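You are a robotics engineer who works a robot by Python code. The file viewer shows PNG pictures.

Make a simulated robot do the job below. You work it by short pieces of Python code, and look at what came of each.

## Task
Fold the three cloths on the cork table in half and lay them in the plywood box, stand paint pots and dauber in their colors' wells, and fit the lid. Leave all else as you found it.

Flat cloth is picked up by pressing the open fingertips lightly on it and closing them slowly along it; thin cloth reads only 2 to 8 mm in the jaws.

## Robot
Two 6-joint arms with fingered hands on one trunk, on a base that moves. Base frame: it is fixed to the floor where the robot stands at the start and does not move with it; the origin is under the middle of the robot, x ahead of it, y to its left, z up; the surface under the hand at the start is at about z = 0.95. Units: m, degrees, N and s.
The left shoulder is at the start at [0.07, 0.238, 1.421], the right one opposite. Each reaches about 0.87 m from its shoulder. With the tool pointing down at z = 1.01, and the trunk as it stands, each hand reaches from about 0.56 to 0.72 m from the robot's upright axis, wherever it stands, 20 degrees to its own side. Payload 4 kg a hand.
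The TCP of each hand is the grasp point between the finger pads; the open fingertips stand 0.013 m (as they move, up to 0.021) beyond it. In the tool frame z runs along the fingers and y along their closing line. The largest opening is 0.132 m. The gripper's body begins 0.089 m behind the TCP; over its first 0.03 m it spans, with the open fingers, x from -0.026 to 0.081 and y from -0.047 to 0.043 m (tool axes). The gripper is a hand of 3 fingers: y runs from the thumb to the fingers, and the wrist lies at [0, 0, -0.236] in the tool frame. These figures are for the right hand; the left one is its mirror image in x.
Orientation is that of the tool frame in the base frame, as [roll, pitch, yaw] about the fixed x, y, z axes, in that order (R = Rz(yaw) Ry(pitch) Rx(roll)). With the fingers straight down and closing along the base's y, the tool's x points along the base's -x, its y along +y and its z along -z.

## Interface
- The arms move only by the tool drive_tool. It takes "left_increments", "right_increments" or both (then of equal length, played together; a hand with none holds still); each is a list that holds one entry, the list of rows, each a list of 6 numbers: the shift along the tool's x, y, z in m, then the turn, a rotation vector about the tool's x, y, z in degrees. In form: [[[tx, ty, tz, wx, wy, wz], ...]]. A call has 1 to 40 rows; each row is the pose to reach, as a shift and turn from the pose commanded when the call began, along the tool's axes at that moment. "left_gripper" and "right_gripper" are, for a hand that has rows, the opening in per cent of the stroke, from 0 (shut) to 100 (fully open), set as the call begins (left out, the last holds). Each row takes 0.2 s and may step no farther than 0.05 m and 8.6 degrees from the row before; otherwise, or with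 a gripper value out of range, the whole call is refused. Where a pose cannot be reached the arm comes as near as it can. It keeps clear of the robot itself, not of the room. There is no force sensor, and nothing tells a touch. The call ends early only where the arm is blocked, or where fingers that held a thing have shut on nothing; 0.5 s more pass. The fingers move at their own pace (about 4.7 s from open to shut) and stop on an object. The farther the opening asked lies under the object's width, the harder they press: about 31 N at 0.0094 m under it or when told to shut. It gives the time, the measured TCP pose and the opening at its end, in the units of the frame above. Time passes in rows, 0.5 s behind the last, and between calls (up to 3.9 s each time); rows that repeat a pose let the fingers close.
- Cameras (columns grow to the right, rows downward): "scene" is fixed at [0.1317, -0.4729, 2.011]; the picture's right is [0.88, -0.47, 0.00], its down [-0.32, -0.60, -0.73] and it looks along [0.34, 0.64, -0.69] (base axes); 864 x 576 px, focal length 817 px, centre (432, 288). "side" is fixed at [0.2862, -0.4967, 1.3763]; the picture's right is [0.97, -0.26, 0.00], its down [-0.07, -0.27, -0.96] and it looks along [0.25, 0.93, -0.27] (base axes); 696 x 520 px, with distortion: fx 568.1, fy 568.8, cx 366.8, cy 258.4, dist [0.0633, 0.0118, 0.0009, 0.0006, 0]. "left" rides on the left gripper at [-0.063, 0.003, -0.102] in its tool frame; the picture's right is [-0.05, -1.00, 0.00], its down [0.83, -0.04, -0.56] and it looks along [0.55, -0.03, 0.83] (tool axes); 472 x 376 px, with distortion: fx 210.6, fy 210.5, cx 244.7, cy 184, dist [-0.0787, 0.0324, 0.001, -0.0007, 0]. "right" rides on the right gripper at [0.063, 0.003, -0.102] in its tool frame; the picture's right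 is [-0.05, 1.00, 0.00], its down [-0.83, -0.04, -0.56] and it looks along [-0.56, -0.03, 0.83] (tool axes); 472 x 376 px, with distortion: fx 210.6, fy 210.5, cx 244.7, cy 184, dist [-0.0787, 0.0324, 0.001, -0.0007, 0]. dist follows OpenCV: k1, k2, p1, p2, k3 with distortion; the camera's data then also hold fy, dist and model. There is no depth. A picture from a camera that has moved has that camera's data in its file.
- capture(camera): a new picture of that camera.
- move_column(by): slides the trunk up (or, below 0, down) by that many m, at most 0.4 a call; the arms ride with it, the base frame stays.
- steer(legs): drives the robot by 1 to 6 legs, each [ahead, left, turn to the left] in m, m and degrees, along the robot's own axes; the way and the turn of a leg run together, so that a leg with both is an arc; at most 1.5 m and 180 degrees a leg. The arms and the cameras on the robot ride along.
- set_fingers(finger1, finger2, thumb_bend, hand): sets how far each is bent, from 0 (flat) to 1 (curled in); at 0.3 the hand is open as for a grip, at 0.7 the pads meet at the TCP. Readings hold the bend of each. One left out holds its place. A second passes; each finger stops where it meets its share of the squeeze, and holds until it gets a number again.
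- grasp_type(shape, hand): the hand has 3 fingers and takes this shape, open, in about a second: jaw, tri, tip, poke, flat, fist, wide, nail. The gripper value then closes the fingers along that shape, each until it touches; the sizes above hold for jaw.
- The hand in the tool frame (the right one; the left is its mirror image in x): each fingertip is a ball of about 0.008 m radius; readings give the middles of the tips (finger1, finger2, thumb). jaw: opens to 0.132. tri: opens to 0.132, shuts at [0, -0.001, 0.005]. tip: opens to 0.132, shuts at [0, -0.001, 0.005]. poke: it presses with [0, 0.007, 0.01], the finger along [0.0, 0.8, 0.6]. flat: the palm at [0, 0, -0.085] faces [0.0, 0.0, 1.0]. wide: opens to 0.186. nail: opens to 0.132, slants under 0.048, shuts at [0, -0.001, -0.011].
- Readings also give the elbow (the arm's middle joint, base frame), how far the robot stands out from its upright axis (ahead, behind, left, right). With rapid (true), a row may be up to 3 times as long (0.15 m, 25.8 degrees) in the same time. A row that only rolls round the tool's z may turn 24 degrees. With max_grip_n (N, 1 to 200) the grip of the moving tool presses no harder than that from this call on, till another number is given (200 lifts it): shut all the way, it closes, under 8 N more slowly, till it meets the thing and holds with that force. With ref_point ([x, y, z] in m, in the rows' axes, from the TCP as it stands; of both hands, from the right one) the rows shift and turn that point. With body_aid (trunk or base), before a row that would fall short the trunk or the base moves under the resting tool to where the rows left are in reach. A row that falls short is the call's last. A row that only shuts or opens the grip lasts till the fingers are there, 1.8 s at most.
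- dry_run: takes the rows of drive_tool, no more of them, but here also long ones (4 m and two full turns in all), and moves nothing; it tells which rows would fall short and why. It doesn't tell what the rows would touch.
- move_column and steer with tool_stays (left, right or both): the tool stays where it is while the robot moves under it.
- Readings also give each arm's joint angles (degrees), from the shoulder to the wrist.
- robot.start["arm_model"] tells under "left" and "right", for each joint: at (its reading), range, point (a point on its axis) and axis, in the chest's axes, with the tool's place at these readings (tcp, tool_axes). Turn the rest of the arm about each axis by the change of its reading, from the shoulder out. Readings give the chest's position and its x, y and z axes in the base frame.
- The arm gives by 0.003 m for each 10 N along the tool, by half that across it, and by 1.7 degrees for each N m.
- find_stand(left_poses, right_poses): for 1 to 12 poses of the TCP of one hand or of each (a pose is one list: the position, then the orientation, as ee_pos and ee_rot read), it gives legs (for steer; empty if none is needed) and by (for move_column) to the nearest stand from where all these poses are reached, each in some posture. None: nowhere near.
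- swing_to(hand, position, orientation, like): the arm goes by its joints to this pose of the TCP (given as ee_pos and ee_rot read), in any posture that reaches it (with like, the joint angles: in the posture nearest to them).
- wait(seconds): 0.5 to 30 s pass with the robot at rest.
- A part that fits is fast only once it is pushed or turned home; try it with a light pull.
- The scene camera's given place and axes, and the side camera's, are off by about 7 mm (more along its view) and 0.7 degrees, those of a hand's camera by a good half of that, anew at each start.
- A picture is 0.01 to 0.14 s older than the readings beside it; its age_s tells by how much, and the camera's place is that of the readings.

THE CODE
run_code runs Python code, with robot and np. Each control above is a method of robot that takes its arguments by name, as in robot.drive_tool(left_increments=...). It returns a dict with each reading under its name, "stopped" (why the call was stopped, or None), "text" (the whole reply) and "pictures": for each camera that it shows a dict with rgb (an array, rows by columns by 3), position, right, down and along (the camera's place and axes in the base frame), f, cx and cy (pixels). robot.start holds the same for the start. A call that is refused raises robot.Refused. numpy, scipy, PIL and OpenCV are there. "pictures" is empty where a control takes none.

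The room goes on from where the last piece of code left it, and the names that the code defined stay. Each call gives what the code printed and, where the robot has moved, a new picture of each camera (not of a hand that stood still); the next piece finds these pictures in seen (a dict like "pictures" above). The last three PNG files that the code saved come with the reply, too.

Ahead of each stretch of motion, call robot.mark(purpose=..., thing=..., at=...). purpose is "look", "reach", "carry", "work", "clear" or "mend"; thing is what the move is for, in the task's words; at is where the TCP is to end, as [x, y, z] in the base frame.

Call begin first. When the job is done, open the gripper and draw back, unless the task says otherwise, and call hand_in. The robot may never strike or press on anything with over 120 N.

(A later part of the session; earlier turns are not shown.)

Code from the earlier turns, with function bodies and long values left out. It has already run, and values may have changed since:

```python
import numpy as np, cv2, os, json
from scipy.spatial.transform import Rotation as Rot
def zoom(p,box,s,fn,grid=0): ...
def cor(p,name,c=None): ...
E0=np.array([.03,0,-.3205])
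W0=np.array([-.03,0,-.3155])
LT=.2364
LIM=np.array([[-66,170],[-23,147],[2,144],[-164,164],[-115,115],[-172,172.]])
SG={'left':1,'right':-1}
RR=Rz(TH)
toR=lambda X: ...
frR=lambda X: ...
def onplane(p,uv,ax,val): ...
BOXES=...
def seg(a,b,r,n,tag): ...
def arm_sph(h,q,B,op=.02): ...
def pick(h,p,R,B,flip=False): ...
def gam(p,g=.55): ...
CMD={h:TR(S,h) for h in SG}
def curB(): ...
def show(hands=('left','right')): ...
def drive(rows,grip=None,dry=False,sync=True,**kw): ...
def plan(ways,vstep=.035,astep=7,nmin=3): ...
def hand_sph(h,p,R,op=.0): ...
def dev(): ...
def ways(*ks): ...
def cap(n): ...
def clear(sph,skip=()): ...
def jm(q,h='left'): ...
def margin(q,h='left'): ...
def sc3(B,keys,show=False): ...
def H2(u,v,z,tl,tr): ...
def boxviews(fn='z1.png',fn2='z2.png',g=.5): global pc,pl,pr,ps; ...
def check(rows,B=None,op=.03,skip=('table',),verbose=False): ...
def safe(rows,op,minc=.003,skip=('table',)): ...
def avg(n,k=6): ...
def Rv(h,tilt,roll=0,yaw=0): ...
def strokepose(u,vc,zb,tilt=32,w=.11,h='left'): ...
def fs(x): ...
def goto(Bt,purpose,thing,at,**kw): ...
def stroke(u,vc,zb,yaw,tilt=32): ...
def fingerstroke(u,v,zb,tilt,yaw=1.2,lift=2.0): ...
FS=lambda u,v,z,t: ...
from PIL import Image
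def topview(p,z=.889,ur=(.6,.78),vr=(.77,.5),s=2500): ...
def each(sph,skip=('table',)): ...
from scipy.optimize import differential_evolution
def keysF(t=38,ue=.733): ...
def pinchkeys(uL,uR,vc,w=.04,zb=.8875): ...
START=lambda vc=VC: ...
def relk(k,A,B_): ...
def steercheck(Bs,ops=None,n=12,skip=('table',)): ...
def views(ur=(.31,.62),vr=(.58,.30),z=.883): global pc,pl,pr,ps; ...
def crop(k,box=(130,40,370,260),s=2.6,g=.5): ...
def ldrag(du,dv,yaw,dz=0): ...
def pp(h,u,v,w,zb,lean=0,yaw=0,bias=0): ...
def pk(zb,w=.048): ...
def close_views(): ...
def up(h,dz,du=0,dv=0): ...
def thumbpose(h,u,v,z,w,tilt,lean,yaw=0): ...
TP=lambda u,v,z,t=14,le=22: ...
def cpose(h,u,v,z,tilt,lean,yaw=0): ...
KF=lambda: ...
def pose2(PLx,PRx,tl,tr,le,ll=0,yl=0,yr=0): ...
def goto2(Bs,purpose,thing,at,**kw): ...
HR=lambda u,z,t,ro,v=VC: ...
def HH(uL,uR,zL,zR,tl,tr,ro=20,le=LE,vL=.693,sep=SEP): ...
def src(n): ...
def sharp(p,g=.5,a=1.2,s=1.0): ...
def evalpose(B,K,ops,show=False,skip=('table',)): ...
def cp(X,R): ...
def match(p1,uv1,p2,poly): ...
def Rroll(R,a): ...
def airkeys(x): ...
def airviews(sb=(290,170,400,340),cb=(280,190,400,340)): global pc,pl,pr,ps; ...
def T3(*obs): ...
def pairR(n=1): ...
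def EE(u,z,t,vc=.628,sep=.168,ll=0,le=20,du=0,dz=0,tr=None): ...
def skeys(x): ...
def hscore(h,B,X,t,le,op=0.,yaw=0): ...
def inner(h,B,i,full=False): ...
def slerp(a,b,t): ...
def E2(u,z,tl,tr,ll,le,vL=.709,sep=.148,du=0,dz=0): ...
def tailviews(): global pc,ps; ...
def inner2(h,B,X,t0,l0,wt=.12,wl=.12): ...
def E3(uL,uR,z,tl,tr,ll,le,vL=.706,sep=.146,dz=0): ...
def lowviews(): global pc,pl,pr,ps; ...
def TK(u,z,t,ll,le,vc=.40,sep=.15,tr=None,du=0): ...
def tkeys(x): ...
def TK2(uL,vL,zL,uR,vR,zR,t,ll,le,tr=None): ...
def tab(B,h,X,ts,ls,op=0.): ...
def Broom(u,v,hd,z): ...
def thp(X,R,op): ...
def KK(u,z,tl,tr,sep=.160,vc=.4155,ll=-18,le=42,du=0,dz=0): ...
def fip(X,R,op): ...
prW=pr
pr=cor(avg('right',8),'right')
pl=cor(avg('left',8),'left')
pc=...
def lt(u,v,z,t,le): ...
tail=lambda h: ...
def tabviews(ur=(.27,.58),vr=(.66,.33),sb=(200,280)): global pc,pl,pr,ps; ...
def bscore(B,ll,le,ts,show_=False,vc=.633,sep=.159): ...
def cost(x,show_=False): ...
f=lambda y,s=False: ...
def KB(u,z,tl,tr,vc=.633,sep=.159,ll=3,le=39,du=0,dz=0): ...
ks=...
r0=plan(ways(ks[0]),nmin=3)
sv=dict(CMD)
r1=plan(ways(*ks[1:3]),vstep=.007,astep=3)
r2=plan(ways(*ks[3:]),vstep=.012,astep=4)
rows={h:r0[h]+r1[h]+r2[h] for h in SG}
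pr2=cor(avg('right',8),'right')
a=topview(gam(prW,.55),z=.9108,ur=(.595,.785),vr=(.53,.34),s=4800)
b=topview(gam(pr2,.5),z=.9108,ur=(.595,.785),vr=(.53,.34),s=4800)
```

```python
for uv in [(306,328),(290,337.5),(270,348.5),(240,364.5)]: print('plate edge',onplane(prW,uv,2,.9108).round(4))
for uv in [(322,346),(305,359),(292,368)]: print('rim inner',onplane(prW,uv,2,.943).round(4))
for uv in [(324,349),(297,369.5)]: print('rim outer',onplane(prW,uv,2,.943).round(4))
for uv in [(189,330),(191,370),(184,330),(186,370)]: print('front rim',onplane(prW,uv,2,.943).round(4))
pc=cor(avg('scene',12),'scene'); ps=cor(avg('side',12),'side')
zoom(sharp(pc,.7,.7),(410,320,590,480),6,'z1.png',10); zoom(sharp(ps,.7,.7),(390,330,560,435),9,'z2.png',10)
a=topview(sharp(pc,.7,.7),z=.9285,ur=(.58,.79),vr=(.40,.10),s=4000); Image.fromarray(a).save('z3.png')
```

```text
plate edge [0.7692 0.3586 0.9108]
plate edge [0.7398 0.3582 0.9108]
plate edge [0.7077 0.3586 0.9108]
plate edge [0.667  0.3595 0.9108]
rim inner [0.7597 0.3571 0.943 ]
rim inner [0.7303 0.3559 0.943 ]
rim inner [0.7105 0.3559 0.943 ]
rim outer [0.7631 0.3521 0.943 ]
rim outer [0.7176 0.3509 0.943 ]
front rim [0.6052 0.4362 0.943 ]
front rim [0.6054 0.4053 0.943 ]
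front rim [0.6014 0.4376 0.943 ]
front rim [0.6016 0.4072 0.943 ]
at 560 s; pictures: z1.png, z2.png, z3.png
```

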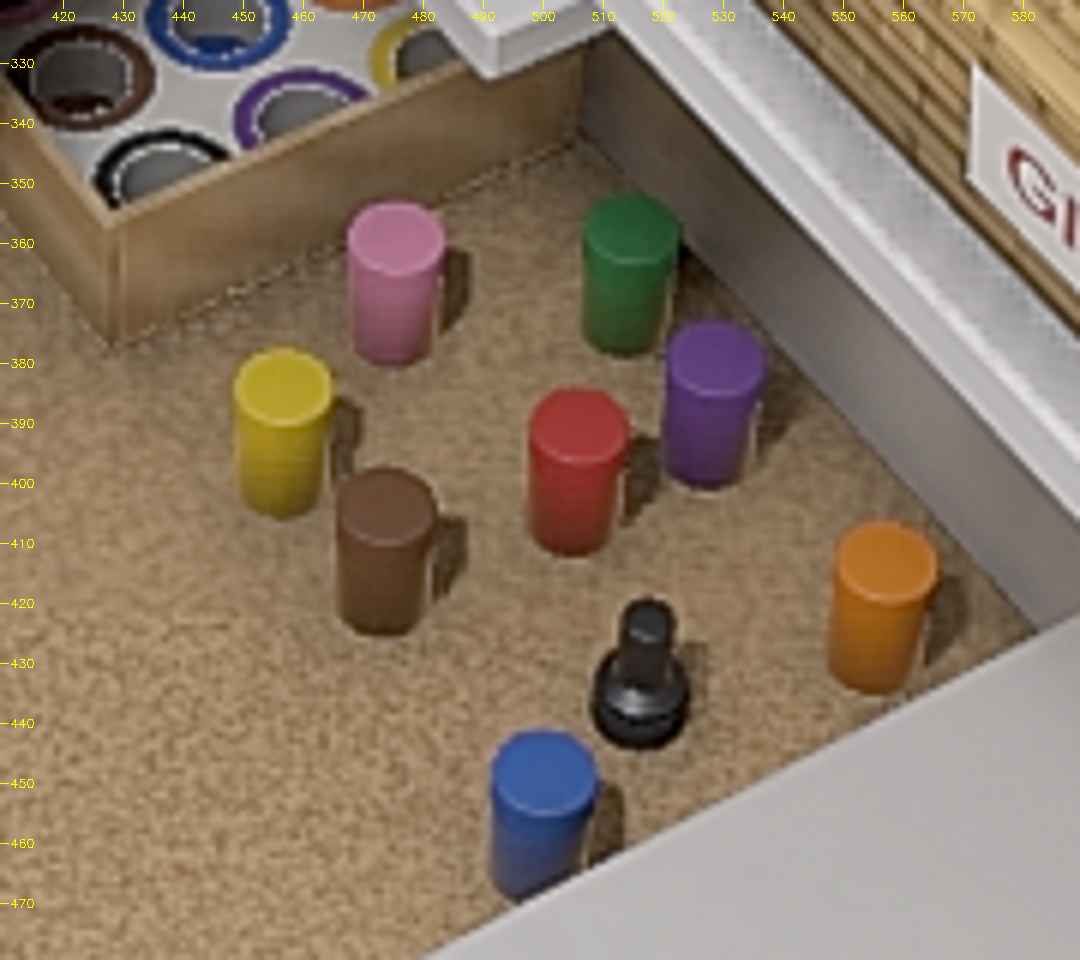

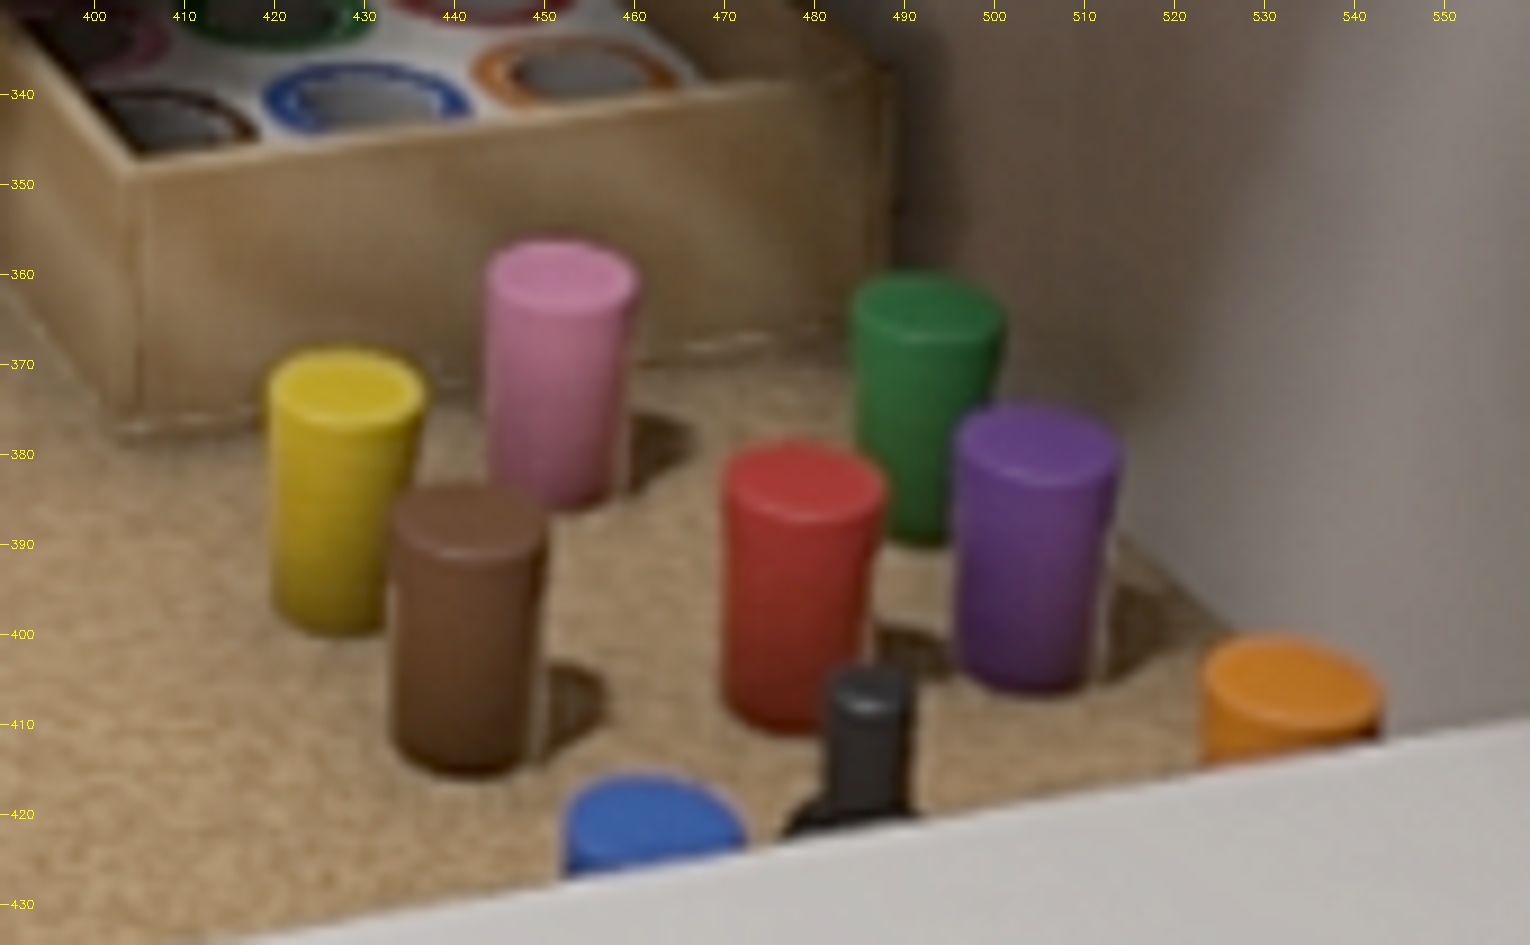

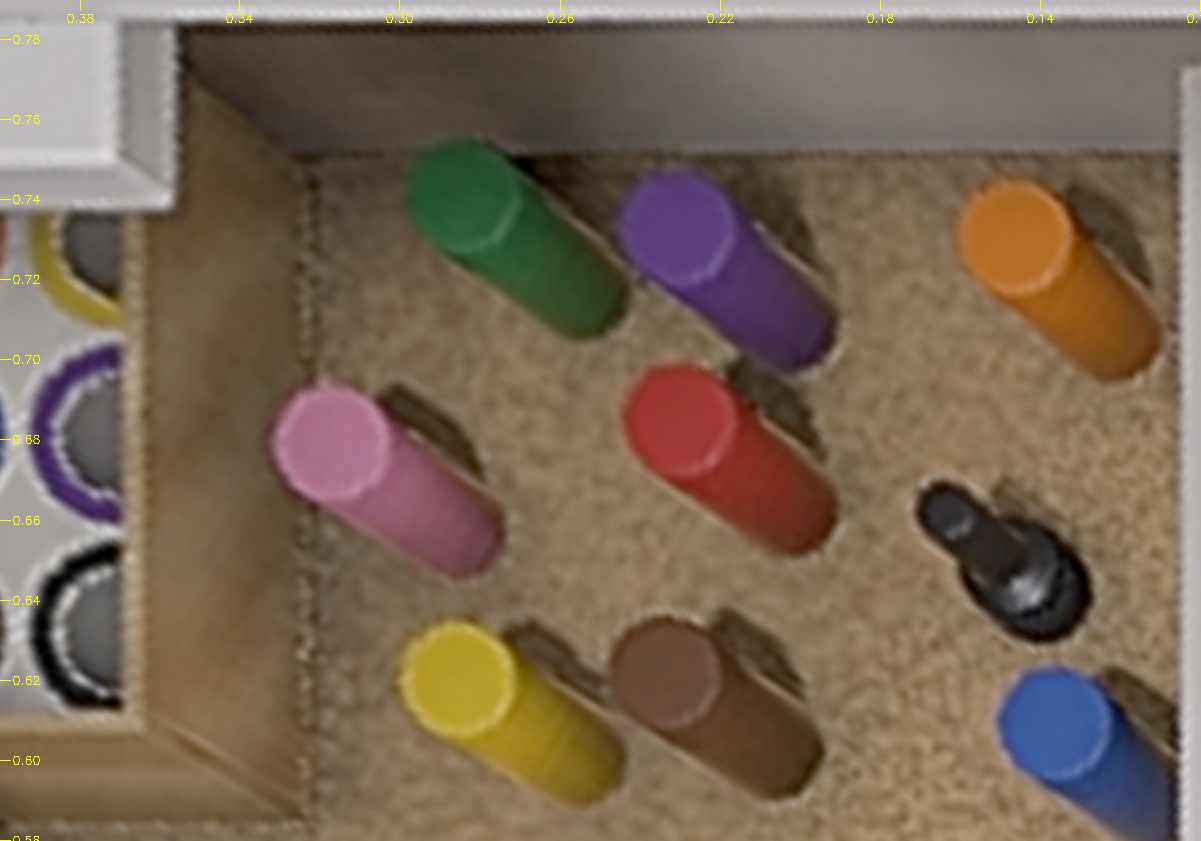

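```python
BOXES.update(bfront=([.601,.351,.88],[.606,.762,.943]),bright=([.601,.351,.88],[.775,.357,.943]),bdiv=([.605,.5125,.88],[.773,.520,.922]),plate=([.605,.356,.88],[.77,.513,.9108]))
WELL={n:np.array([u,v]) for v,ns in ((.4873,('pink','green','red')),(.4348,('brown','blue','orange')),(.3821,('dauber','purple','yellow'))) for u,n in zip((.6407,.6908,.7408),ns)}
POT={'yellow':(.6206,.2857),'pink':(.679,.3167),'green':(.7414,.2846),'brown':(.6221,.2344),'red':(.6854,.2306),'purple':(.7331,.2307),'blue':(.6091,.1373),'orange':(.7311,.1471),'dauber':(.6628,.1644)}
POT={k:np.array(v) for k,v in POT.items()}
ZT=.9285; HP=.046
def cylclear(sph,cyls):
    if not cyls: return (9,None,None)
    X=toR(np.array([s[0] for s in sph])); r=np.array([s[1] for s in sph]); best=(9,None,None)
    for n,(c,zt,rad) in cyls.items():
        d=np.hypot(np.maximum(0,np.linalg.norm(X[:,:2]-c,axis=1)-rad),np.maximum(0,X[:,2]-zt))-r; i=d.argmin()
        if d[i]<best[0]: best=(round(float(d[i]),4),n,sph[i][2])
    return best
def gpose(top,tilt,yaw,g,lean=(0,0),piv=None,h='left'):
    """hand pose that holds a pot whose (upright) top centre is at room point top; then leaned about piv (deg toward +u, +v)"""
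    R=Rv(h,tilt,0,yaw); p=frR(np.array(top,float)-[0,0,g])-R@np.array([0,.0006,.0045])
    if lean[0] or lean[1]:
        D=RR@Rot.from_rotvec(np.radians([-lean[1],lean[0],0])).as_matrix()@RR.T; c=frR(np.array(piv,float)); p=c+D@(p-c); R=D@R
    return p,R
def ppose(n,tilt,yaw,g,d,lean=(0,0)):
    w=WELL[n]; return gpose([w[0],w[1],.9108-d+HP],tilt,yaw,g,lean,[w[0],w[1],.9108-d/2])
print((RR.T@Rv('left',45,0,0)).round(2))
def hclear(pose,op,cyls):
    s=hand_sph('left',*pose,op)+[(pose[0]-pose[1][:,2]*.236,.047,'wrist')]
    return min(clear(s),cylclear(s,cyls),key=lambda c:c[0])
allw=lambda n:{m:(WELL[m],.934,.014) for m in WELL if m!=n}
for t in (40,46):
  g=.004+.012*np.sin(np.radians(t))
  for n in ('yellow','purple','orange','red','pink'):
    best=[]
    for yaw in range(-50,31,10):
        for lean in ((0,0),(0,5),(0,8),(-3,8),(0,-5)):
            ds=[d for d in np.arange(-.006,.0235,.001) if hclear(ppose(n,t,yaw,g,d,lean),.03,{})[0]>=.0015]
            best.append((round(max(ds),3) if ds else -1,yaw,lean))
    print(t,n,{l:max([b for b in best if b[2]==l],key=lambda b:(b[0],-abs(b[1]+15)))[:2] for l in ((0,0),(0,5),(0,8),(-3,8),(0,-5))})
```

```text
[[-0.71  0.    0.71]
 [ 0.    1.   -0.  ]
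 [-0.71  0.   -0.71]]
40 yellow {(0, 0): (np.float64(-0.002), -50), (0, 5): (np.float64(0.0), -40), (0, 8): (np.float64(0.0), -30), (-3, 8): (np.float64(0.002), -40), (0, -5): (-1, -20)}
40 purple {(0, 0): (np.float64(-0.002), -50), (0, 5): (np.float64(0.014), -50), (0, 8): (np.float64(0.012), -40), (-3, 8): (np.float64(0.013), -50), (0, -5): (-1, -20)}
40 orange {(0, 0): (np.float64(0.015), -20), (0, 5): (np.float64(0.014), 10), (0, 8): (np.float64(0.013), 20), (-3, 8): (np.float64(0.012), -20), (0, -5): (np.float64(0.017), -20)}
40 red {(0, 0): (np.float64(0.014), 30), (0, 5): (np.float64(0.007), 30), (0, 8): (np.float64(0.005), 30), (-3, 8): (np.float64(0.004), 30), (0, -5): (np.float64(0.017), 30)}
40 pink {(0, 0): (np.float64(0.005), 0), (0, 5): (np.float64(0.002), -20), (0, 8): (np.float64(0.001), -20), (-3, 8): (np.float64(0.002), -50), (0, -5): (np.float64(0.007), -20)}
46 yellow {(0, 0): (np.float64(-0.003), -50), (0, 5): (np.float64(-0.001), -40), (0, 8): (np.float64(0.0), -40), (-3, 8): (np.float64(0.003), -40), (0, -5): (-1, -20)}
46 purple {(0, 0): (np.float64(-0.003), -50), (0, 5): (np.float64(0.012), -50), (0, 8): (np.float64(0.011), -50), (-3, 8): (np.float64(0.011), -40), (0, -5): (-1, -20)}
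46 orange {(0, 0): (np.float64(0.014), -20), (0, 5): (np.float64(0.012), -10), (0, 8): (np.float64(0.011), 10), (-3, 8): (np.float64(0.01), -20), (0, -5): (np.float64(0.016), -20)}
46 red {(0, 0): (np.float64(0.01), 30), (0, 5): (np.float64(0.005), 30), (0, 8): (np.float64(0.003), 30), (-3, 8): (np.float64(0.002), 30), (0, -5): (np.float64(0.015), 30)}
46 pink {(0, 0): (np.float64(0.003), -20), (0, 5): (np.float64(0.001), -50), (0, 8): (np.float64(-0.001), -20), (-3, 8): (np.float64(0.0), -50), (0, -5): (np.float64(0.005), -10)}
at 560 s; pictures: none, as the robot has not moved
```

```python
def hand2(p,R,op):
    T=lambda v:p+R@np.array(v); o=[]
    yd=.024+.385*op; yp=min(.043+.215*op,.062)
    for x,sg,yt in((.012,1,op/2+.008),(-.012,1,op/2+.008),(0,-1,op/2+.009)):
        a,b,c=T([x,sg*yt,.0047]),T([x,sg*yd,-.018]),T([x,sg*yp,-.048])
        o+=seg(a,b,.008,7,'tip')+[(b,.0105,'dip')]+seg(b,c,.0095,6,'finger')+seg(c,T([x,sg*.031,-.09]),.012,5,'finger')
    return o+[s for s in hand_sph('left',p,R,op) if s[2] not in('tip','finger')]
def hclear(pose,op,cyls):
    s=hand2(*pose,op)+seg(pose[0]-pose[1][:,2]*.236-pose[1][:,1]*.02,pose[0]-pose[1][:,2]*.236+pose[1][:,1]*.02,.039,3,'wrist')
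    return min(clear(s),cylclear(s,cyls),key=lambda c:c[0])
ORDER=['yellow','orange','red','purple','blue','green','dauber','brown','pink']
TL={'yellow':41,'orange':41,'red':41,'purple':37,'blue':36,'green':37,'dauber':30,'brown':29,'pink':30}
gof=lambda t:.004+.012*np.sin(np.radians(t))
def cyl_at(n):
    i=ORDER.index(n); c={m+'W':(WELL[m],.934,.014) for m in ORDER[:i]}; c.update({m:(POT[m],ZT,.014 if m!='dauber' else .008) for m in ORDER[i+1:]}); return c
for n in ORDER:
    t=TL[n]; g=gof(t); cy=cyl_at(n); print(n,t,round(g,4))
    print('   pick',{y:hclear(gpose([*POT[n],ZT],t,y,g),.038,cy)[:2] for y in (-45,-30,-15,0,15)})
    for lean in ((0,0),(0,6),(-3,8)) if WELL[n][1]<.4 else ((0,0),(0,-5)):
        o={}
        for yaw in (-45,-30,-15,0,15):
            ds=[d for d in np.arange(-.004,.0235,.001) if hclear(ppose(n,t,yaw,g,d,lean),.029 if n!='dauber' else .018,cy)[0]>=.0018]
            o[yaw]=int(round(max(ds)*1000)) if ds else None
        print('   place',lean,o)
```

```text
yellow 41 0.0119
   pick {-45: (-0.0066, 'bright'), -30: (-0.0066, 'bright'), -15: (-0.0, 'bright'), 0: (-0.0027, 'brown'), 15: (-0.0076, 'brown')}
   place (0, 0) {-45: -4, -30: None, -15: None, 0: None, 15: None}
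   place (0, 6) {-45: 0, -30: -2, -15: -4, 0: None, 15: -4}
   place (-3, 8) {-45: 3, -30: 0, -15: -3, 0: -3, 15: -2}
orange 41 0.0119
   pick {-45: (0.0072, 'purple'), -30: (0.0084, 'purple'), -15: (0.0021, 'white'), 0: (-0.0084, 'white'), 15: (-0.0108, 'white')}
   place (0, 0) {-45: 2, -30: 6, -15: 16, 0: 16, 15: 13}
   place (0, -5) {-45: 2, -30: 7, -15: 18, 0: 8, 15: 7}
red 41 0.0119
   pick {-45: (0.0036, 'purple'), -30: (0.0089, 'pink'), -15: (0.0142, 'dauber'), 0: (0.0098, 'dauber'), 15: (0.01, 'dauber')}
   place (0, 0) {-45: 2, -30: 5, -15: 5, 0: 5, 15: 7}
   place (0, -5) {-45: 2, -30: 7, -15: 7, 0: 8, 15: 7}
purple 37 0.0112
   pick {-45: (-0.0105, 'green'), -30: (-0.0105, 'green'), -15: (-0.0009, 'green'), 0: (0.0017, 'green'), 15: (0.004, 'green')}
   place (0, 0) {-45: None, -30: None, -15: None, 0: None, 15: None}
   place (0, 6) {-45: 15, -30: -2, -15: -4, 0: -4, 15: -4}
   place (-3, 8) {-45: 14, -30: 0, -15: -2, 0: -3, 15: -2}
blue 36 0.0111
   pick {-45: (0.014, 'dauber'), -30: (0.0046, 'white'), -15: (-0.0061, 'white'), 0: (-0.0095, 'white'), 15: (-0.0095, 'white')}
   place (0, 0) {-45: 17, -30: 17, -15: 17, 0: 17, 15: 15}
   place (0, -5) {-45: 19, -30: 19, -15: 19, 0: 9, 15: 9}
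green 37 0.0112
   pick {-45: (-0.0029, 'bright'), -30: (-0.0028, 'bright'), -15: (-0.0007, 'bright'), 0: (0.0062, 'bright'), 15: (0.0026, 'pink')}
   place (0, 0) {-45: 6, -30: 6, -15: 6, 0: 7, 15: 8}
   place (0, -5) {-45: 9, -30: 9, -15: 9, 0: 9, 15: 8}
dauber 30 0.01
   pick {-45: (0.0162, 'shelf'), -30: (0.0203, 'shelf'), -15: (0.014, 'brown'), 0: (0.0105, 'white'), 15: (0.006, 'white')}
   place (0, 0) {-45: 11, -30: -1, -15: -4, 0: -4, 15: -3}
   place (0, 6) {-45: 13, -30: 16, -15: 6, 0: 3, 15: 3}
   place (-3, 8) {-45: 11, -30: 14, -15: 9, 0: 5, 15: 0}
brown 29 0.0098
   pick {-45: (0.0227, 'table'), -30: (0.0227, 'table'), -15: (0.0227, 'table'), 0: (0.0227, 'table'), 15: (0.0227, 'table')}
   place (0, 0) {-45: None, -30: 13, -15: 20, 0: 18, 15: 6}
   place (0, -5) {-45: None, -30: 11, -15: 22, 0: 11, 15: 8}
pink 30 0.01
   pick {-45: (-0.0086, 'bright'), -30: (-0.0091, 'bright'), -15: (-0.0095, 'bright'), 0: (-0.0105, 'bright'), 15: (-0.0095, 'bright')}
   place (0, 0) {-45: 9, -30: 8, -15: 8, 0: 9, 15: 6}
   place (0, -5) {-45: None, -30: 10, -15: 11, 0: 10, 15: 8}
at 560 s; pictures: none, as the robot has not moved
```

```python
for n in ORDER:
    t=TL[n]; g=gof(t); cy=cyl_at(n)
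    print(n,' '.join(f'{y}:{hclear(gpose([*POT[n],ZT],t,y,g),.035 if n!="dauber" else .026,cy)[0]*1000:.0f}' for y in range(-90,91,10)))
PL={}
for n in ORDER:
    t=TL[n]; g=gof(t); cy=cyl_at(n); o=.0275 if n!='dauber' else .017
    f=lambda x:-x[3]*1000+.45*np.hypot(x[1],x[2])+.02*abs(x[0]+20)+8000*max(0,.002-hclear(ppose(n,t,x[0],g,x[3],(x[1],x[2])),o,cy)[0])+3*max(0,np.hypot(x[1],x[2])-9.5)
    res=differential_evolution(f,[(-60,25),(-6,6),(-8,10),(-.004,.021)],maxiter=25,popsize=8,seed=1,tol=1e-5,polish=False)
    x=res.x; PL[n]=x; print(n,x.round(4),hclear(ppose(n,t,x[0],g,x[3],(x[1],x[2])),o,cy))
```

```text
yellow -90:-4 -80:1 -70:-3 -60:-6 -50:-7 -40:-7 -30:-7 -20:-4 -10:3 0:-2 10:-6 20:-6 30:-6 40:-4 50:1 60:7 70:14 80:16 90:18
orange -90:-12 -80:-9 -70:-2 -60:5 -50:9 -40:7 -30:9 -20:7 -10:-1 0:-8 10:-11 20:-11 30:-11 40:-11 50:-11 60:-11 70:-7 80:-8 90:-12
red -90:-3 -80:-3 -70:-2 -60:-0 -50:2 -40:6 -30:9 -20:13 -10:13 0:11 10:10 20:9 30:1 40:-4 50:-7 60:-6 70:0 80:-1 90:-5
purple -90:-12 -80:-11 -70:-6 -60:-5 -50:-10 -40:-10 -30:-10 -20:-4 -10:3 0:3 10:4 20:6 30:8 40:11 50:15 60:5 70:-3 80:-11 90:-14
blue -90:-2 -80:3 -70:9 -60:11 -50:14 -40:14 -30:5 -20:-3 -10:-7 0:-10 10:-10 20:-10 30:-10 40:-10 50:-10 60:-9 70:-7 80:-4 90:-7
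green -90:-21 -80:-12 -70:-12 -60:-7 -50:-3 -40:-3 -30:-3 -20:-2 -10:2 0:7 10:5 20:1 30:0 40:2 50:7 60:-3 70:-12 80:-12 90:-22
dauber -90:8 -80:16 -70:16 -60:16 -50:16 -40:17 -30:20 -20:17 -10:14 0:13 10:9 20:7 30:7 40:8 50:10 60:15 70:20 80:22 90:21
brown -90:14 -80:14 -70:14 -60:15 -50:21 -40:23 -30:23 -20:23 -10:23 0:23 10:23 20:23 30:23 40:23 50:23 60:23 70:23 80:23 90:23
pink -90:-4 -80:-10 -70:-10 -60:-10 -50:-10 -40:-9 -30:-8 -20:-10 -10:-10 0:-10 10:-10 20:-10 30:-8 40:-4 50:1 60:5 70:8 80:5 90:-6
yellow [-47.1823  -5.8517   2.0269   0.0162] (0.002, 'plate', 'tip')
orange [-20.1084  -0.1643  -0.3631   0.0163] (0.002, 'plate', 'tip')
red [24.8736  0.2942 -0.4586  0.0137] (0.002, 'bdiv', 'tip')
purple [-50.3238  -0.1476  -0.1697   0.0175] (0.002, 'plate', 'tip')
blue [-20.3211   0.0906  -0.3676   0.0179] (0.002, 'plate', 'tip')
green [24.9991 -0.1455 -0.5725  0.0156] (0.002, 'bdiv', 'tip')
dauber [-36.7129   3.4851   3.7475   0.0184] (0.002, 'plate', 'tip')
brown [-19.7806   0.3805  -1.6762   0.0209] (0.002, 'plate', 'tip')
pink [ 9.1453  3.2708 -2.7908  0.0133] (0.002, 'bdiv', 'tip')
at 560 s; pictures: none, as the robot has not moved
```

```python
show()
print(curB())
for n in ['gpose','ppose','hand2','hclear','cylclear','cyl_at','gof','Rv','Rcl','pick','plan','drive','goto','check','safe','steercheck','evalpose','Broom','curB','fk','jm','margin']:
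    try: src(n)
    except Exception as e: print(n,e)
```

```text
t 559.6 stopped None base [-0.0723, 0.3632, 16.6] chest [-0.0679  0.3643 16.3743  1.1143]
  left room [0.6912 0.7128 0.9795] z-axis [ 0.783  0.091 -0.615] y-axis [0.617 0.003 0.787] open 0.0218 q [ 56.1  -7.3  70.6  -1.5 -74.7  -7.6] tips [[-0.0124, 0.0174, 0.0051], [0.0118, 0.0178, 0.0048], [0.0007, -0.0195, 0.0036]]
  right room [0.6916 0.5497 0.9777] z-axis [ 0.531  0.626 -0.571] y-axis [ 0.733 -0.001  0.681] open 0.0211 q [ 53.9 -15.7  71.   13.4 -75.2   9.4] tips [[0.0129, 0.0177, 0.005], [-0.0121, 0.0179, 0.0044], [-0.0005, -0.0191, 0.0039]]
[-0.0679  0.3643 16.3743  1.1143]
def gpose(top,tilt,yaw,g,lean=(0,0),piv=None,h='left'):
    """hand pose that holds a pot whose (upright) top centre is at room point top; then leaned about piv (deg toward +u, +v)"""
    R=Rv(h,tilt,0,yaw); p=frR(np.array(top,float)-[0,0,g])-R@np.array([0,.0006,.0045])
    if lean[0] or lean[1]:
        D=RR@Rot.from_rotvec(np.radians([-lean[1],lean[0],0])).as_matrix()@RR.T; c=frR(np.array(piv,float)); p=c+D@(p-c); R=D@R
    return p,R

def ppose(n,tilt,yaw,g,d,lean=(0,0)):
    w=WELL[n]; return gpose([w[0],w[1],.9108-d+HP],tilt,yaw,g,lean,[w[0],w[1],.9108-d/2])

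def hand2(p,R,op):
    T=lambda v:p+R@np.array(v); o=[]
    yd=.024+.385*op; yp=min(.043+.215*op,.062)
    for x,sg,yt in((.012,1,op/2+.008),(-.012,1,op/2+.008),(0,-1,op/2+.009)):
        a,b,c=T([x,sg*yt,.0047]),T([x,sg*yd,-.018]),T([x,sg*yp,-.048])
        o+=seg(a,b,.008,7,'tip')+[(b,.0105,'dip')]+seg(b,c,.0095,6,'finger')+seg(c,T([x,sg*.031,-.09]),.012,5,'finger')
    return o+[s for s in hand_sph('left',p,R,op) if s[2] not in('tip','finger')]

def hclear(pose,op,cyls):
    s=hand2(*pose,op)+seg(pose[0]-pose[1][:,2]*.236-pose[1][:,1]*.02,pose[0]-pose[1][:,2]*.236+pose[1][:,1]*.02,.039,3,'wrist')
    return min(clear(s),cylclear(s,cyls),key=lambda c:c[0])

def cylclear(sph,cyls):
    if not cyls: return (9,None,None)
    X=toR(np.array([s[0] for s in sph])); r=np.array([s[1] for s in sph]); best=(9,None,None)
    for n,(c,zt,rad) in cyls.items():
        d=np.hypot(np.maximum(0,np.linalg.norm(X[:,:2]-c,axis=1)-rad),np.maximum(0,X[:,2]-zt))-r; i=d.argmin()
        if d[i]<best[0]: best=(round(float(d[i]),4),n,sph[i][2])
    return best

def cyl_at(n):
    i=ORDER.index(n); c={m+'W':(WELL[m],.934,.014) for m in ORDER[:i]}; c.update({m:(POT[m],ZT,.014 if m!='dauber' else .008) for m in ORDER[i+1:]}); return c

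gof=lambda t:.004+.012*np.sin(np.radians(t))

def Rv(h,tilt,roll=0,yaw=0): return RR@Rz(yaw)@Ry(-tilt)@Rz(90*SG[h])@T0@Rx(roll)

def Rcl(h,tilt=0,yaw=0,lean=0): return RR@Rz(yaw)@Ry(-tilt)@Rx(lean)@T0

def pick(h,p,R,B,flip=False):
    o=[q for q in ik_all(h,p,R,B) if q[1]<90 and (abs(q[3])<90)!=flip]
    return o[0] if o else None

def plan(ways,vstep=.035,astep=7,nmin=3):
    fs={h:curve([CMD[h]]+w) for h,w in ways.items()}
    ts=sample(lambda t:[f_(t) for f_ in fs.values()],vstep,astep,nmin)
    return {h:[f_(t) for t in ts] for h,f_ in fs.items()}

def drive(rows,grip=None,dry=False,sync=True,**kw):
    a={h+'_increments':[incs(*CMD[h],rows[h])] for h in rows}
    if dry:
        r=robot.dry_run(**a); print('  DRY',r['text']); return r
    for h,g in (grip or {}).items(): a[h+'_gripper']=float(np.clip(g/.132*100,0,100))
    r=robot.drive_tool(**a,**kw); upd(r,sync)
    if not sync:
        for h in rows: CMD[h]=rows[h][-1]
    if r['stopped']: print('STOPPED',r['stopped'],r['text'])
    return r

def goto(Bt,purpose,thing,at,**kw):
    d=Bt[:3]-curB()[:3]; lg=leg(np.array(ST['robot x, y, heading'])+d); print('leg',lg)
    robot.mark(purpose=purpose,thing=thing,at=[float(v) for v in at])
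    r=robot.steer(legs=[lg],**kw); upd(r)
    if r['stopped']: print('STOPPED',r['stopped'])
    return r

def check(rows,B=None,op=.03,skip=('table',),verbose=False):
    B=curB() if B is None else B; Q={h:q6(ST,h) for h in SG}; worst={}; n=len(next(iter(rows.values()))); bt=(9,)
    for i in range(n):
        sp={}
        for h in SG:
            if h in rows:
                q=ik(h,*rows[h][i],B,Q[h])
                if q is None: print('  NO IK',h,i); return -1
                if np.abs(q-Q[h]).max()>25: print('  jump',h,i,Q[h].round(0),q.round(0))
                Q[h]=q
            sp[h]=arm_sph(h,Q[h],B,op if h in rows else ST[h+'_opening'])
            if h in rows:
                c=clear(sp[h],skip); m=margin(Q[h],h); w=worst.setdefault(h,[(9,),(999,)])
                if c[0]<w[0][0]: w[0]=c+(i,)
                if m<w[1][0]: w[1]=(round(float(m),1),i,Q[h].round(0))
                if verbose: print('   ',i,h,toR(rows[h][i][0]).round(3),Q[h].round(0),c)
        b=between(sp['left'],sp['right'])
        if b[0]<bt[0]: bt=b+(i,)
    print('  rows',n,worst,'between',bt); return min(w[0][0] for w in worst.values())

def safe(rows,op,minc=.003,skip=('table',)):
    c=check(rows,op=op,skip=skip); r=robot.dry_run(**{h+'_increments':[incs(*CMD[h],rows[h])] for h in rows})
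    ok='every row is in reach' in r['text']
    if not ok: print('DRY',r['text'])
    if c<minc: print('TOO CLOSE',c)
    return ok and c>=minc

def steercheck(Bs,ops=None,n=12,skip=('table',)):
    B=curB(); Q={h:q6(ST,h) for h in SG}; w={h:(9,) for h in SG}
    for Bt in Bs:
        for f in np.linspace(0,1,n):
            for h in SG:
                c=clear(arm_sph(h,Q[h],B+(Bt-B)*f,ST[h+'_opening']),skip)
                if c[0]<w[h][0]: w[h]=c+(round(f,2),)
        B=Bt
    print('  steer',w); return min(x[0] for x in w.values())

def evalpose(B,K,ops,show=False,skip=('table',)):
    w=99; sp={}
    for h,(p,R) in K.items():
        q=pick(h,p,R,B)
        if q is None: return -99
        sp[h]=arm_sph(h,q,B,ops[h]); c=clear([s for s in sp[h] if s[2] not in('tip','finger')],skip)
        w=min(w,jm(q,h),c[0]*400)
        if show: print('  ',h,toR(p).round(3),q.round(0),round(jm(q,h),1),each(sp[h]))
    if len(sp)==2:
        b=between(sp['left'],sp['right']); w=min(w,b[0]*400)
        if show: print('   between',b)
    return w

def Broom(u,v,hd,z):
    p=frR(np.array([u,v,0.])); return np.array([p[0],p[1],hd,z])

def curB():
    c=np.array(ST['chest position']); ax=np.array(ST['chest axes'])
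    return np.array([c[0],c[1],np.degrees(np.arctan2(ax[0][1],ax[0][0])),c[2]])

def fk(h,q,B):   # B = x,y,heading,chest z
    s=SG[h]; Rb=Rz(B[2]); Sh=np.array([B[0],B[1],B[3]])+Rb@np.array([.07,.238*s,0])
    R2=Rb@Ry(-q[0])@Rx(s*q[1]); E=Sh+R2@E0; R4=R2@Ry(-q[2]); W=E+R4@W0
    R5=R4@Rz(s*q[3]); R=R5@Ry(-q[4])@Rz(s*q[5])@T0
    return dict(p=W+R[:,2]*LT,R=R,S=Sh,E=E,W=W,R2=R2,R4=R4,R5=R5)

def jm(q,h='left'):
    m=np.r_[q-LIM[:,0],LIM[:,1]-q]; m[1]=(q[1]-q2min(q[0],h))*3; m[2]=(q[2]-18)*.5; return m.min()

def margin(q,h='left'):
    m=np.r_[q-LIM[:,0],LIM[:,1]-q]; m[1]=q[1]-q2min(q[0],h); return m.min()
at 560 s; pictures: none, as the robot has not moved
```

```python
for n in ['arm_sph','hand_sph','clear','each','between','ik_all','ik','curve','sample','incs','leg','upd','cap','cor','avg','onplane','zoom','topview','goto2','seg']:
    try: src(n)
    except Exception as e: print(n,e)
print(BOXES); print(LIM); print(E0,W0,LT)
print(PL); print(WELL); print(POT); print(TL)
from PIL import Image
for i,n in enumerate(['scene','side']):
    p=cap(n); Image.fromarray(p['rgb']).save(f'z{i+1}.png')
```

```text
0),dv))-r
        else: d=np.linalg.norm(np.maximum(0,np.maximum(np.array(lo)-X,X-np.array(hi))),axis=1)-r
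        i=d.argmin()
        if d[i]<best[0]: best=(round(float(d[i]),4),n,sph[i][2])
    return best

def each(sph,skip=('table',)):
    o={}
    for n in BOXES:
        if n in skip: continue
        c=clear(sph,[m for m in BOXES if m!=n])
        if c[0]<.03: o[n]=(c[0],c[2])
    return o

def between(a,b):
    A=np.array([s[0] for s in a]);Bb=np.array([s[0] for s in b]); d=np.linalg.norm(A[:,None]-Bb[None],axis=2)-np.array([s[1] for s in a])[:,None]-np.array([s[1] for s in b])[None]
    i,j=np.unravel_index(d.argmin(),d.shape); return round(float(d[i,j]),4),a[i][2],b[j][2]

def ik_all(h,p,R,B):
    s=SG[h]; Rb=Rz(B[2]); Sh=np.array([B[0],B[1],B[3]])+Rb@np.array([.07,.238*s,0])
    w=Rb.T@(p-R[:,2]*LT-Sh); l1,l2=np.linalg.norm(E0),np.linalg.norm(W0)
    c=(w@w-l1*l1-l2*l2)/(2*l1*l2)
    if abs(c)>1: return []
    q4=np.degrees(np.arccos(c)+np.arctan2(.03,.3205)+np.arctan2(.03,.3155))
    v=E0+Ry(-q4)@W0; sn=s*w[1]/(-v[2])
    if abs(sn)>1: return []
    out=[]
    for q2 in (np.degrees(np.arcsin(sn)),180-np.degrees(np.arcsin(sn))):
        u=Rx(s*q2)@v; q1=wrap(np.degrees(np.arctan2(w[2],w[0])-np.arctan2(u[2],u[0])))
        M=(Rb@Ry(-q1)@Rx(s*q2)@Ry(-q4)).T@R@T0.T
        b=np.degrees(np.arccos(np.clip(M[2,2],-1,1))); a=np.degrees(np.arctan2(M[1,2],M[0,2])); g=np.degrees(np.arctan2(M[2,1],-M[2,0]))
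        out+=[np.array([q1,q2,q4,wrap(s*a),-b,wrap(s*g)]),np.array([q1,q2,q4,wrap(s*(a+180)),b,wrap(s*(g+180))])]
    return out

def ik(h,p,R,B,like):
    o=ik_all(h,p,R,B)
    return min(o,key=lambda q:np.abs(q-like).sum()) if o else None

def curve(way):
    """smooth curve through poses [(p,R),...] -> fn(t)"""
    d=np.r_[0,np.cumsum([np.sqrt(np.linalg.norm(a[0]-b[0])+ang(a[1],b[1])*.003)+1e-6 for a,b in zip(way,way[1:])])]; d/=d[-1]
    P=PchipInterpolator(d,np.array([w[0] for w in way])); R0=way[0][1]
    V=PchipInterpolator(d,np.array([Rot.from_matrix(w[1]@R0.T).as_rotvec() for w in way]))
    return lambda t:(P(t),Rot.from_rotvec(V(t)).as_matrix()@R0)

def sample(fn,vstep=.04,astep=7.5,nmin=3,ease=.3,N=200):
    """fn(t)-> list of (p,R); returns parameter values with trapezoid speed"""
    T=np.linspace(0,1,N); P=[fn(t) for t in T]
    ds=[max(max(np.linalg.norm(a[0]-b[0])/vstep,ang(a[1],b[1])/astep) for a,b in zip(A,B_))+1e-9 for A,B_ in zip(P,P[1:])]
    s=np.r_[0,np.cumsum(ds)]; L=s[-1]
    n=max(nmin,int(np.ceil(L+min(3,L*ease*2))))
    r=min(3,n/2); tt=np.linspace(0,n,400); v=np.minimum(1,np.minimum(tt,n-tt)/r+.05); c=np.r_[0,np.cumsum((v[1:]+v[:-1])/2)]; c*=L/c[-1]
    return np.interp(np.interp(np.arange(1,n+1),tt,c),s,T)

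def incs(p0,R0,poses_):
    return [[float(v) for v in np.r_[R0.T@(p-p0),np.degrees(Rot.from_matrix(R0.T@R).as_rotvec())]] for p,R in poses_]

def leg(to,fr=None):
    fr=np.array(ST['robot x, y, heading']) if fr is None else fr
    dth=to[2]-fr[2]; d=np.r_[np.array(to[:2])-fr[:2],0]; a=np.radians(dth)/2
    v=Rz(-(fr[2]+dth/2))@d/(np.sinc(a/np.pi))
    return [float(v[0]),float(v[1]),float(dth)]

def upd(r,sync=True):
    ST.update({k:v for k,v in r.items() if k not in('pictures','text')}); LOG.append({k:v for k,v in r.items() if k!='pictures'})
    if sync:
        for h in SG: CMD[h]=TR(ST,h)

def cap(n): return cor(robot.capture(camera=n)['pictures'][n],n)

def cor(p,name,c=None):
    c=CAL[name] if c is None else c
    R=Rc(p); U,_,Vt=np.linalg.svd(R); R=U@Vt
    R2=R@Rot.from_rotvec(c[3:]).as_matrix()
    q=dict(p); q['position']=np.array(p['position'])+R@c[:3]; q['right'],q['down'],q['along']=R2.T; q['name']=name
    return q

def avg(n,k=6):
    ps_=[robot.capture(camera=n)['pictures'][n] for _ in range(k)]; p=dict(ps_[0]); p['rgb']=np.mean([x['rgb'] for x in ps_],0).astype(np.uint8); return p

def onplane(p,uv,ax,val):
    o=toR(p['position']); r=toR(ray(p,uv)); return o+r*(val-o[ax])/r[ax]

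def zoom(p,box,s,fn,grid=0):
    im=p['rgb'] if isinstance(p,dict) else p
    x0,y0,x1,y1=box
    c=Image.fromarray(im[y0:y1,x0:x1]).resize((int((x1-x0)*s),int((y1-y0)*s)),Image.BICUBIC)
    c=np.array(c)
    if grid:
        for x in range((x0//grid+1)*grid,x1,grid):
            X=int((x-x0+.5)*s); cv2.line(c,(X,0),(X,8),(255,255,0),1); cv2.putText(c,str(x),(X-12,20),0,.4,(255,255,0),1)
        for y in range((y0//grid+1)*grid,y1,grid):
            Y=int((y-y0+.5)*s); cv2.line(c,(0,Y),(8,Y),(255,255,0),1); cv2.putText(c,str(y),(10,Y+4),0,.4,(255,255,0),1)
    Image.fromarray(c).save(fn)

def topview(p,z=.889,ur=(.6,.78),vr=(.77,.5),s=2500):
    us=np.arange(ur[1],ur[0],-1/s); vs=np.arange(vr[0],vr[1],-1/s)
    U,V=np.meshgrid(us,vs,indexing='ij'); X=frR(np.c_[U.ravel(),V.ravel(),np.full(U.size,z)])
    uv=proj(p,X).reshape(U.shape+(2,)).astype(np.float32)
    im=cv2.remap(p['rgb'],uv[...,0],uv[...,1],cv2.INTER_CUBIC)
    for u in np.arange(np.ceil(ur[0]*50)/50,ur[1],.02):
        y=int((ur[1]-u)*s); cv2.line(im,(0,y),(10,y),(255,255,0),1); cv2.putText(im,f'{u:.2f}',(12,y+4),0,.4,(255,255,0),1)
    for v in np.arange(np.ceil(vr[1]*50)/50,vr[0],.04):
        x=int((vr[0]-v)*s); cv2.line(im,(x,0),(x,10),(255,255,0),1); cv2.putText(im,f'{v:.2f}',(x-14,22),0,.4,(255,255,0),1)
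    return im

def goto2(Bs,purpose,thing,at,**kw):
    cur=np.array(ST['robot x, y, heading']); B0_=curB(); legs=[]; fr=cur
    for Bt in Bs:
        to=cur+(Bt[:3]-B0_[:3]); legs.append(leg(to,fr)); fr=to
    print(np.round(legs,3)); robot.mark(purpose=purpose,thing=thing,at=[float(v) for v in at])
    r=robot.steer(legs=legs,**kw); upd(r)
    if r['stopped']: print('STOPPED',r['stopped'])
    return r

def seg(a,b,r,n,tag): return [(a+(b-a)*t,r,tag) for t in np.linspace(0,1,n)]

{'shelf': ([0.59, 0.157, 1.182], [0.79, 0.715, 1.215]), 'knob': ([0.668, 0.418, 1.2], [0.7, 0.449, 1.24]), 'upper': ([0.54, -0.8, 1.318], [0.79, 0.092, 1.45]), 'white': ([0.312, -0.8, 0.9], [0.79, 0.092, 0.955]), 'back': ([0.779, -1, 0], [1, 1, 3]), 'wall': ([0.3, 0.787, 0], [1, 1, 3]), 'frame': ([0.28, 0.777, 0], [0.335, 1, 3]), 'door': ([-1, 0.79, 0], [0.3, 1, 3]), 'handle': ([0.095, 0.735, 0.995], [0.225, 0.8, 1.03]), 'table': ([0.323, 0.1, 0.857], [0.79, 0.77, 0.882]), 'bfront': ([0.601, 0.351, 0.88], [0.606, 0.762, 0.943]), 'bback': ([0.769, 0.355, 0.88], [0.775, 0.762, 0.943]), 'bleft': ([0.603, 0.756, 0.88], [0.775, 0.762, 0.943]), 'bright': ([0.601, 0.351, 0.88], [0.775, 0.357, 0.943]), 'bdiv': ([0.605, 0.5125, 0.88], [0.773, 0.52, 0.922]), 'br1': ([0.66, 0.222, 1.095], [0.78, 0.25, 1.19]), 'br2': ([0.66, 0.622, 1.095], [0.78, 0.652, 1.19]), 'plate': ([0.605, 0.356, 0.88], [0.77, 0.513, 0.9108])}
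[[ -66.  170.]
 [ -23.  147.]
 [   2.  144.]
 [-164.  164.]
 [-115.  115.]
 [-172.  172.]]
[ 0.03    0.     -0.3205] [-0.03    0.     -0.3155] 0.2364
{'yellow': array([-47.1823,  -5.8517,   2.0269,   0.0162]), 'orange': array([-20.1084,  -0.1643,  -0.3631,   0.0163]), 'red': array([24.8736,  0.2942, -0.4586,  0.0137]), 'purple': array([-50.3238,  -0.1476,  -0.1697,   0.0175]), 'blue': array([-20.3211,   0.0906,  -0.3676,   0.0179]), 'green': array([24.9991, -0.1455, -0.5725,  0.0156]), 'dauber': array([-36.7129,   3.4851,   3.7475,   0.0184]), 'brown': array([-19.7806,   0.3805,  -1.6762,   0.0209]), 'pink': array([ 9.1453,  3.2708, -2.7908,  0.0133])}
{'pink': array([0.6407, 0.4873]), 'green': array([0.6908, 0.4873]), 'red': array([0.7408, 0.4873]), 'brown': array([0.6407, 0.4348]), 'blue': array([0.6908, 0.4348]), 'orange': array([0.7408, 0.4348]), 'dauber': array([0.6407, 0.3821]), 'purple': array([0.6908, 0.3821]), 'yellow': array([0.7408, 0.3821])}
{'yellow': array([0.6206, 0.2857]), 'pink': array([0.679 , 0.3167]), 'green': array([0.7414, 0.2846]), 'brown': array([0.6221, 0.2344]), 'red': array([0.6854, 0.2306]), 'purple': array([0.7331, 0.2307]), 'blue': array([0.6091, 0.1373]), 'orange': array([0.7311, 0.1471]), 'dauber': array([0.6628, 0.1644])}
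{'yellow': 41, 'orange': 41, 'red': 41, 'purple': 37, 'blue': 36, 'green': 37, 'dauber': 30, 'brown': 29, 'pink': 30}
at 560 s; pictures: z1.png, z2.png
```

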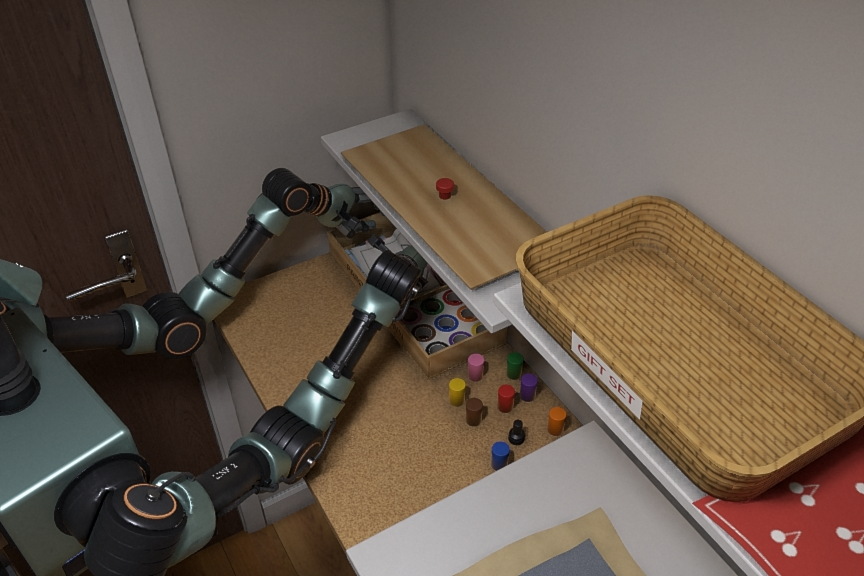

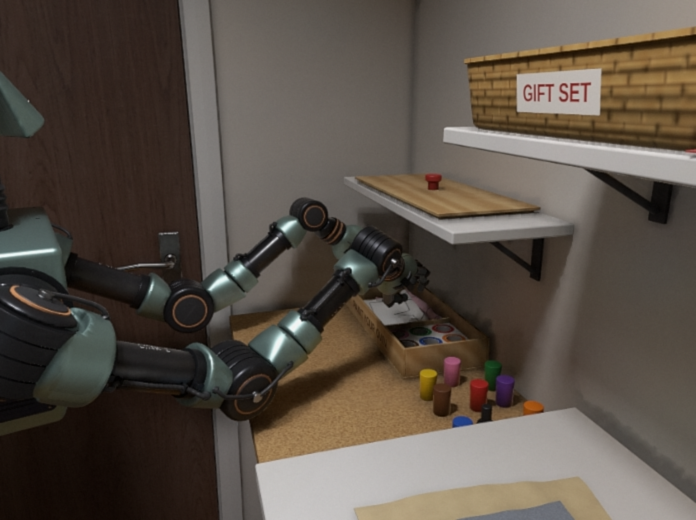

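```python
YP=dict(yellow=-10,orange=-35,red=-15,purple=22,blue=-42,green=0,dauber=-32,brown=-20,pink=62)
def keyposes():
    K=[]
    for n in ORDER:
        t=TL[n]; g=gof(t); y,lu,lv,d=PL[n]
        K.append((n+' pick',gpose([*POT[n],ZT],t,YP[n],g),.035))
        K.append((n+' place',ppose(n,t,y,g,d,(lu,lv)),.027))
        K.append((n+' cruise',gpose([min(POT[n][0],.66),POT[n][1],.998],t,YP[n],g),.027))
        K.append((n+' cruise2',gpose([min(WELL[n][0],.66),WELL[n][1],.998],t,y,g),.027))
    return K
KP=keyposes()
def evstand(x,K,show=False):
    B=Broom(*x); w=99
    for name,(p,R),op in K:
        q=pick('left',p,R,B)
        if q is None:
            if show: print(name,'no ik'); continue
            return -99
        sp=[s for s in arm_sph('left',q,B,op) if s[2] in('fore','elbow','upper','sh')]
        c=clear(sp); s=min(jm(q),c[0]*500); w=min(w,s)
        if show: print(f'{name:16s}',q.round(0),round(jm(q),1),c)
    return w
import time; t0=time.time()
res=differential_evolution(lambda x:-evstand(x,KP),[(-.12,-.01),(0,.36),(-20,25),(1.05,1.45)],seed=1,maxiter=30,popsize=10,tol=1e-3,polish=False)
print(res.x,res.fun,time.time()-t0); evstand(res.x,KP,True)
```

```text
[-0.0157  0.1071 -6.3845  1.4085] 5.7 12.058386087417603
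yellow pick      [  5.   6.  91.   7. -55.  89.] 36.7 (0.1505, 'shelf', 'fore')
yellow place     [ 44.  24.  25.  67. -55.   5.] 3.5 (0.0409, 'shelf', 'fore')
yellow cruise    [  6.   8. 102.   8. -67.  91.] 41.8 (0.1286, 'shelf', 'fore')
yellow cruise2   [ 20.  32.  73.  61. -68.  38.] 27.5 (0.0437, 'shelf', 'fore')
orange pick      [ 35.  -2.  48.  21. -47.  55.] 15.0 (0.0477, 'shelf', 'fore')
orange place     [ 31.  25.  49.  45. -48.  52.] 15.4 (0.0408, 'shelf', 'fore')
orange cruise    [ 20.  -4.  85.  14. -68.  63.] 21.3 (0.065, 'shelf', 'fore')
orange cruise2   [ 11.  35.  85.  46. -57.  73.] 33.4 (0.0836, 'shelf', 'fore')
red pick         [ 19.   1.  74.   6. -52.  82.] 28.0 (0.0932, 'shelf', 'fore')
red place        [ 31.  18.  54.  -5. -50. 121.] 17.8 (0.0371, 'shelf', 'fore')
red cruise       [ 15.   1.  92.   5. -66.  83.] 33.4 (0.0874, 'shelf', 'fore')
red cruise2      [ 13.  25.  88.   2. -67. 125.] 35.2 (0.0781, 'shelf', 'fore')
purple pick      [ 38.  -8.  45. -32. -55. 136.] 13.5 (0.0378, 'shelf', 'fore')
purple place     [ 33.  25.  48.  55. -66.  23.] 15.1 (0.0297, 'shelf', 'fore')
purple cruise    [ 21. -13.  83. -32. -73. 123.] -4.4 (0.0671, 'shelf', 'fore')
purple cruise2   [ 24.  31.  71.  58. -74.  36.] 26.3 (0.0272, 'shelf', 'fore')
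blue pick        [ 14.  -5.  82.  15. -66.  54.] 15.9 (0.11, 'shelf', 'fore')
blue place       [ 22.  27.  65.  41. -56.  62.] 23.5 (0.0564, 'shelf', 'fore')
blue cruise      [ 16.  -6.  93.  13. -78.  58.] 13.2 (0.0887, 'shelf', 'fore')
blue cruise2     [ 14.  34.  83.  43. -64.  73.] 32.6 (0.0666, 'shelf', 'fore')
green pick       [ 32.   3.  56.  -3. -51.  99.] 18.9 (0.0421, 'shelf', 'fore')
green place      [ 21.  21.  69.   0. -59. 121.] 25.6 (0.058, 'shelf', 'fore')
green cruise     [ 16.   3.  92.  -3. -72.  99.] 36.9 (0.0776, 'shelf', 'fore')
green cruise2    [ 15.  26.  87.   5. -71. 123.] 34.3 (0.0645, 'shelf', 'fore')
dauber pick      [ 25.  -4.  69.   8. -67.  66.] 25.5 (0.0541, 'shelf', 'fore')
dauber place     [ 21.  27.  69.  47. -72.  51.] 25.5 (0.0495, 'shelf', 'fore')
dauber cruise    [ 26.  -4.  81.   7. -79.  68.] 25.2 (0.0342, 'shelf', 'fore')
dauber cruise2   [ 19.  29.  83.  44. -77.  59.] 32.6 (0.0491, 'shelf', 'fore')
brown pick       [ 15.   1.  85.   7. -71.  78.] 33.5 (0.095, 'shelf', 'fore')
brown place      [ 15.  29.  77.  35. -67.  71.] 29.4 (0.072, 'shelf', 'fore')
brown cruise     [ 17.   1.  95.   7. -83.  80.] 31.9 (0.0786, 'shelf', 'fore')
brown cruise2    [ 16.  34.  85.  40. -74.  76.] 33.7 (0.0623, 'shelf', 'fore')
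pink pick        [ 42.  -4.  42. -32. -77. 169.] 3.3 (0.0151, 'shelf', 'fore')
pink place       [ 16.  27.  78.  17. -70. 103.] 30.1 (0.0657, 'shelf', 'fore')
pink cruise      [ 36.  -5.  65. -33. -91. 160.] 12.1 (-0.0114, 'shelf', 'fore')
pink cruise2     [ 14.  34.  88.  25. -73. 107.] 34.9 (0.0709, 'shelf', 'fore')
at 560 s; pictures: none, as the robot has not moved
```

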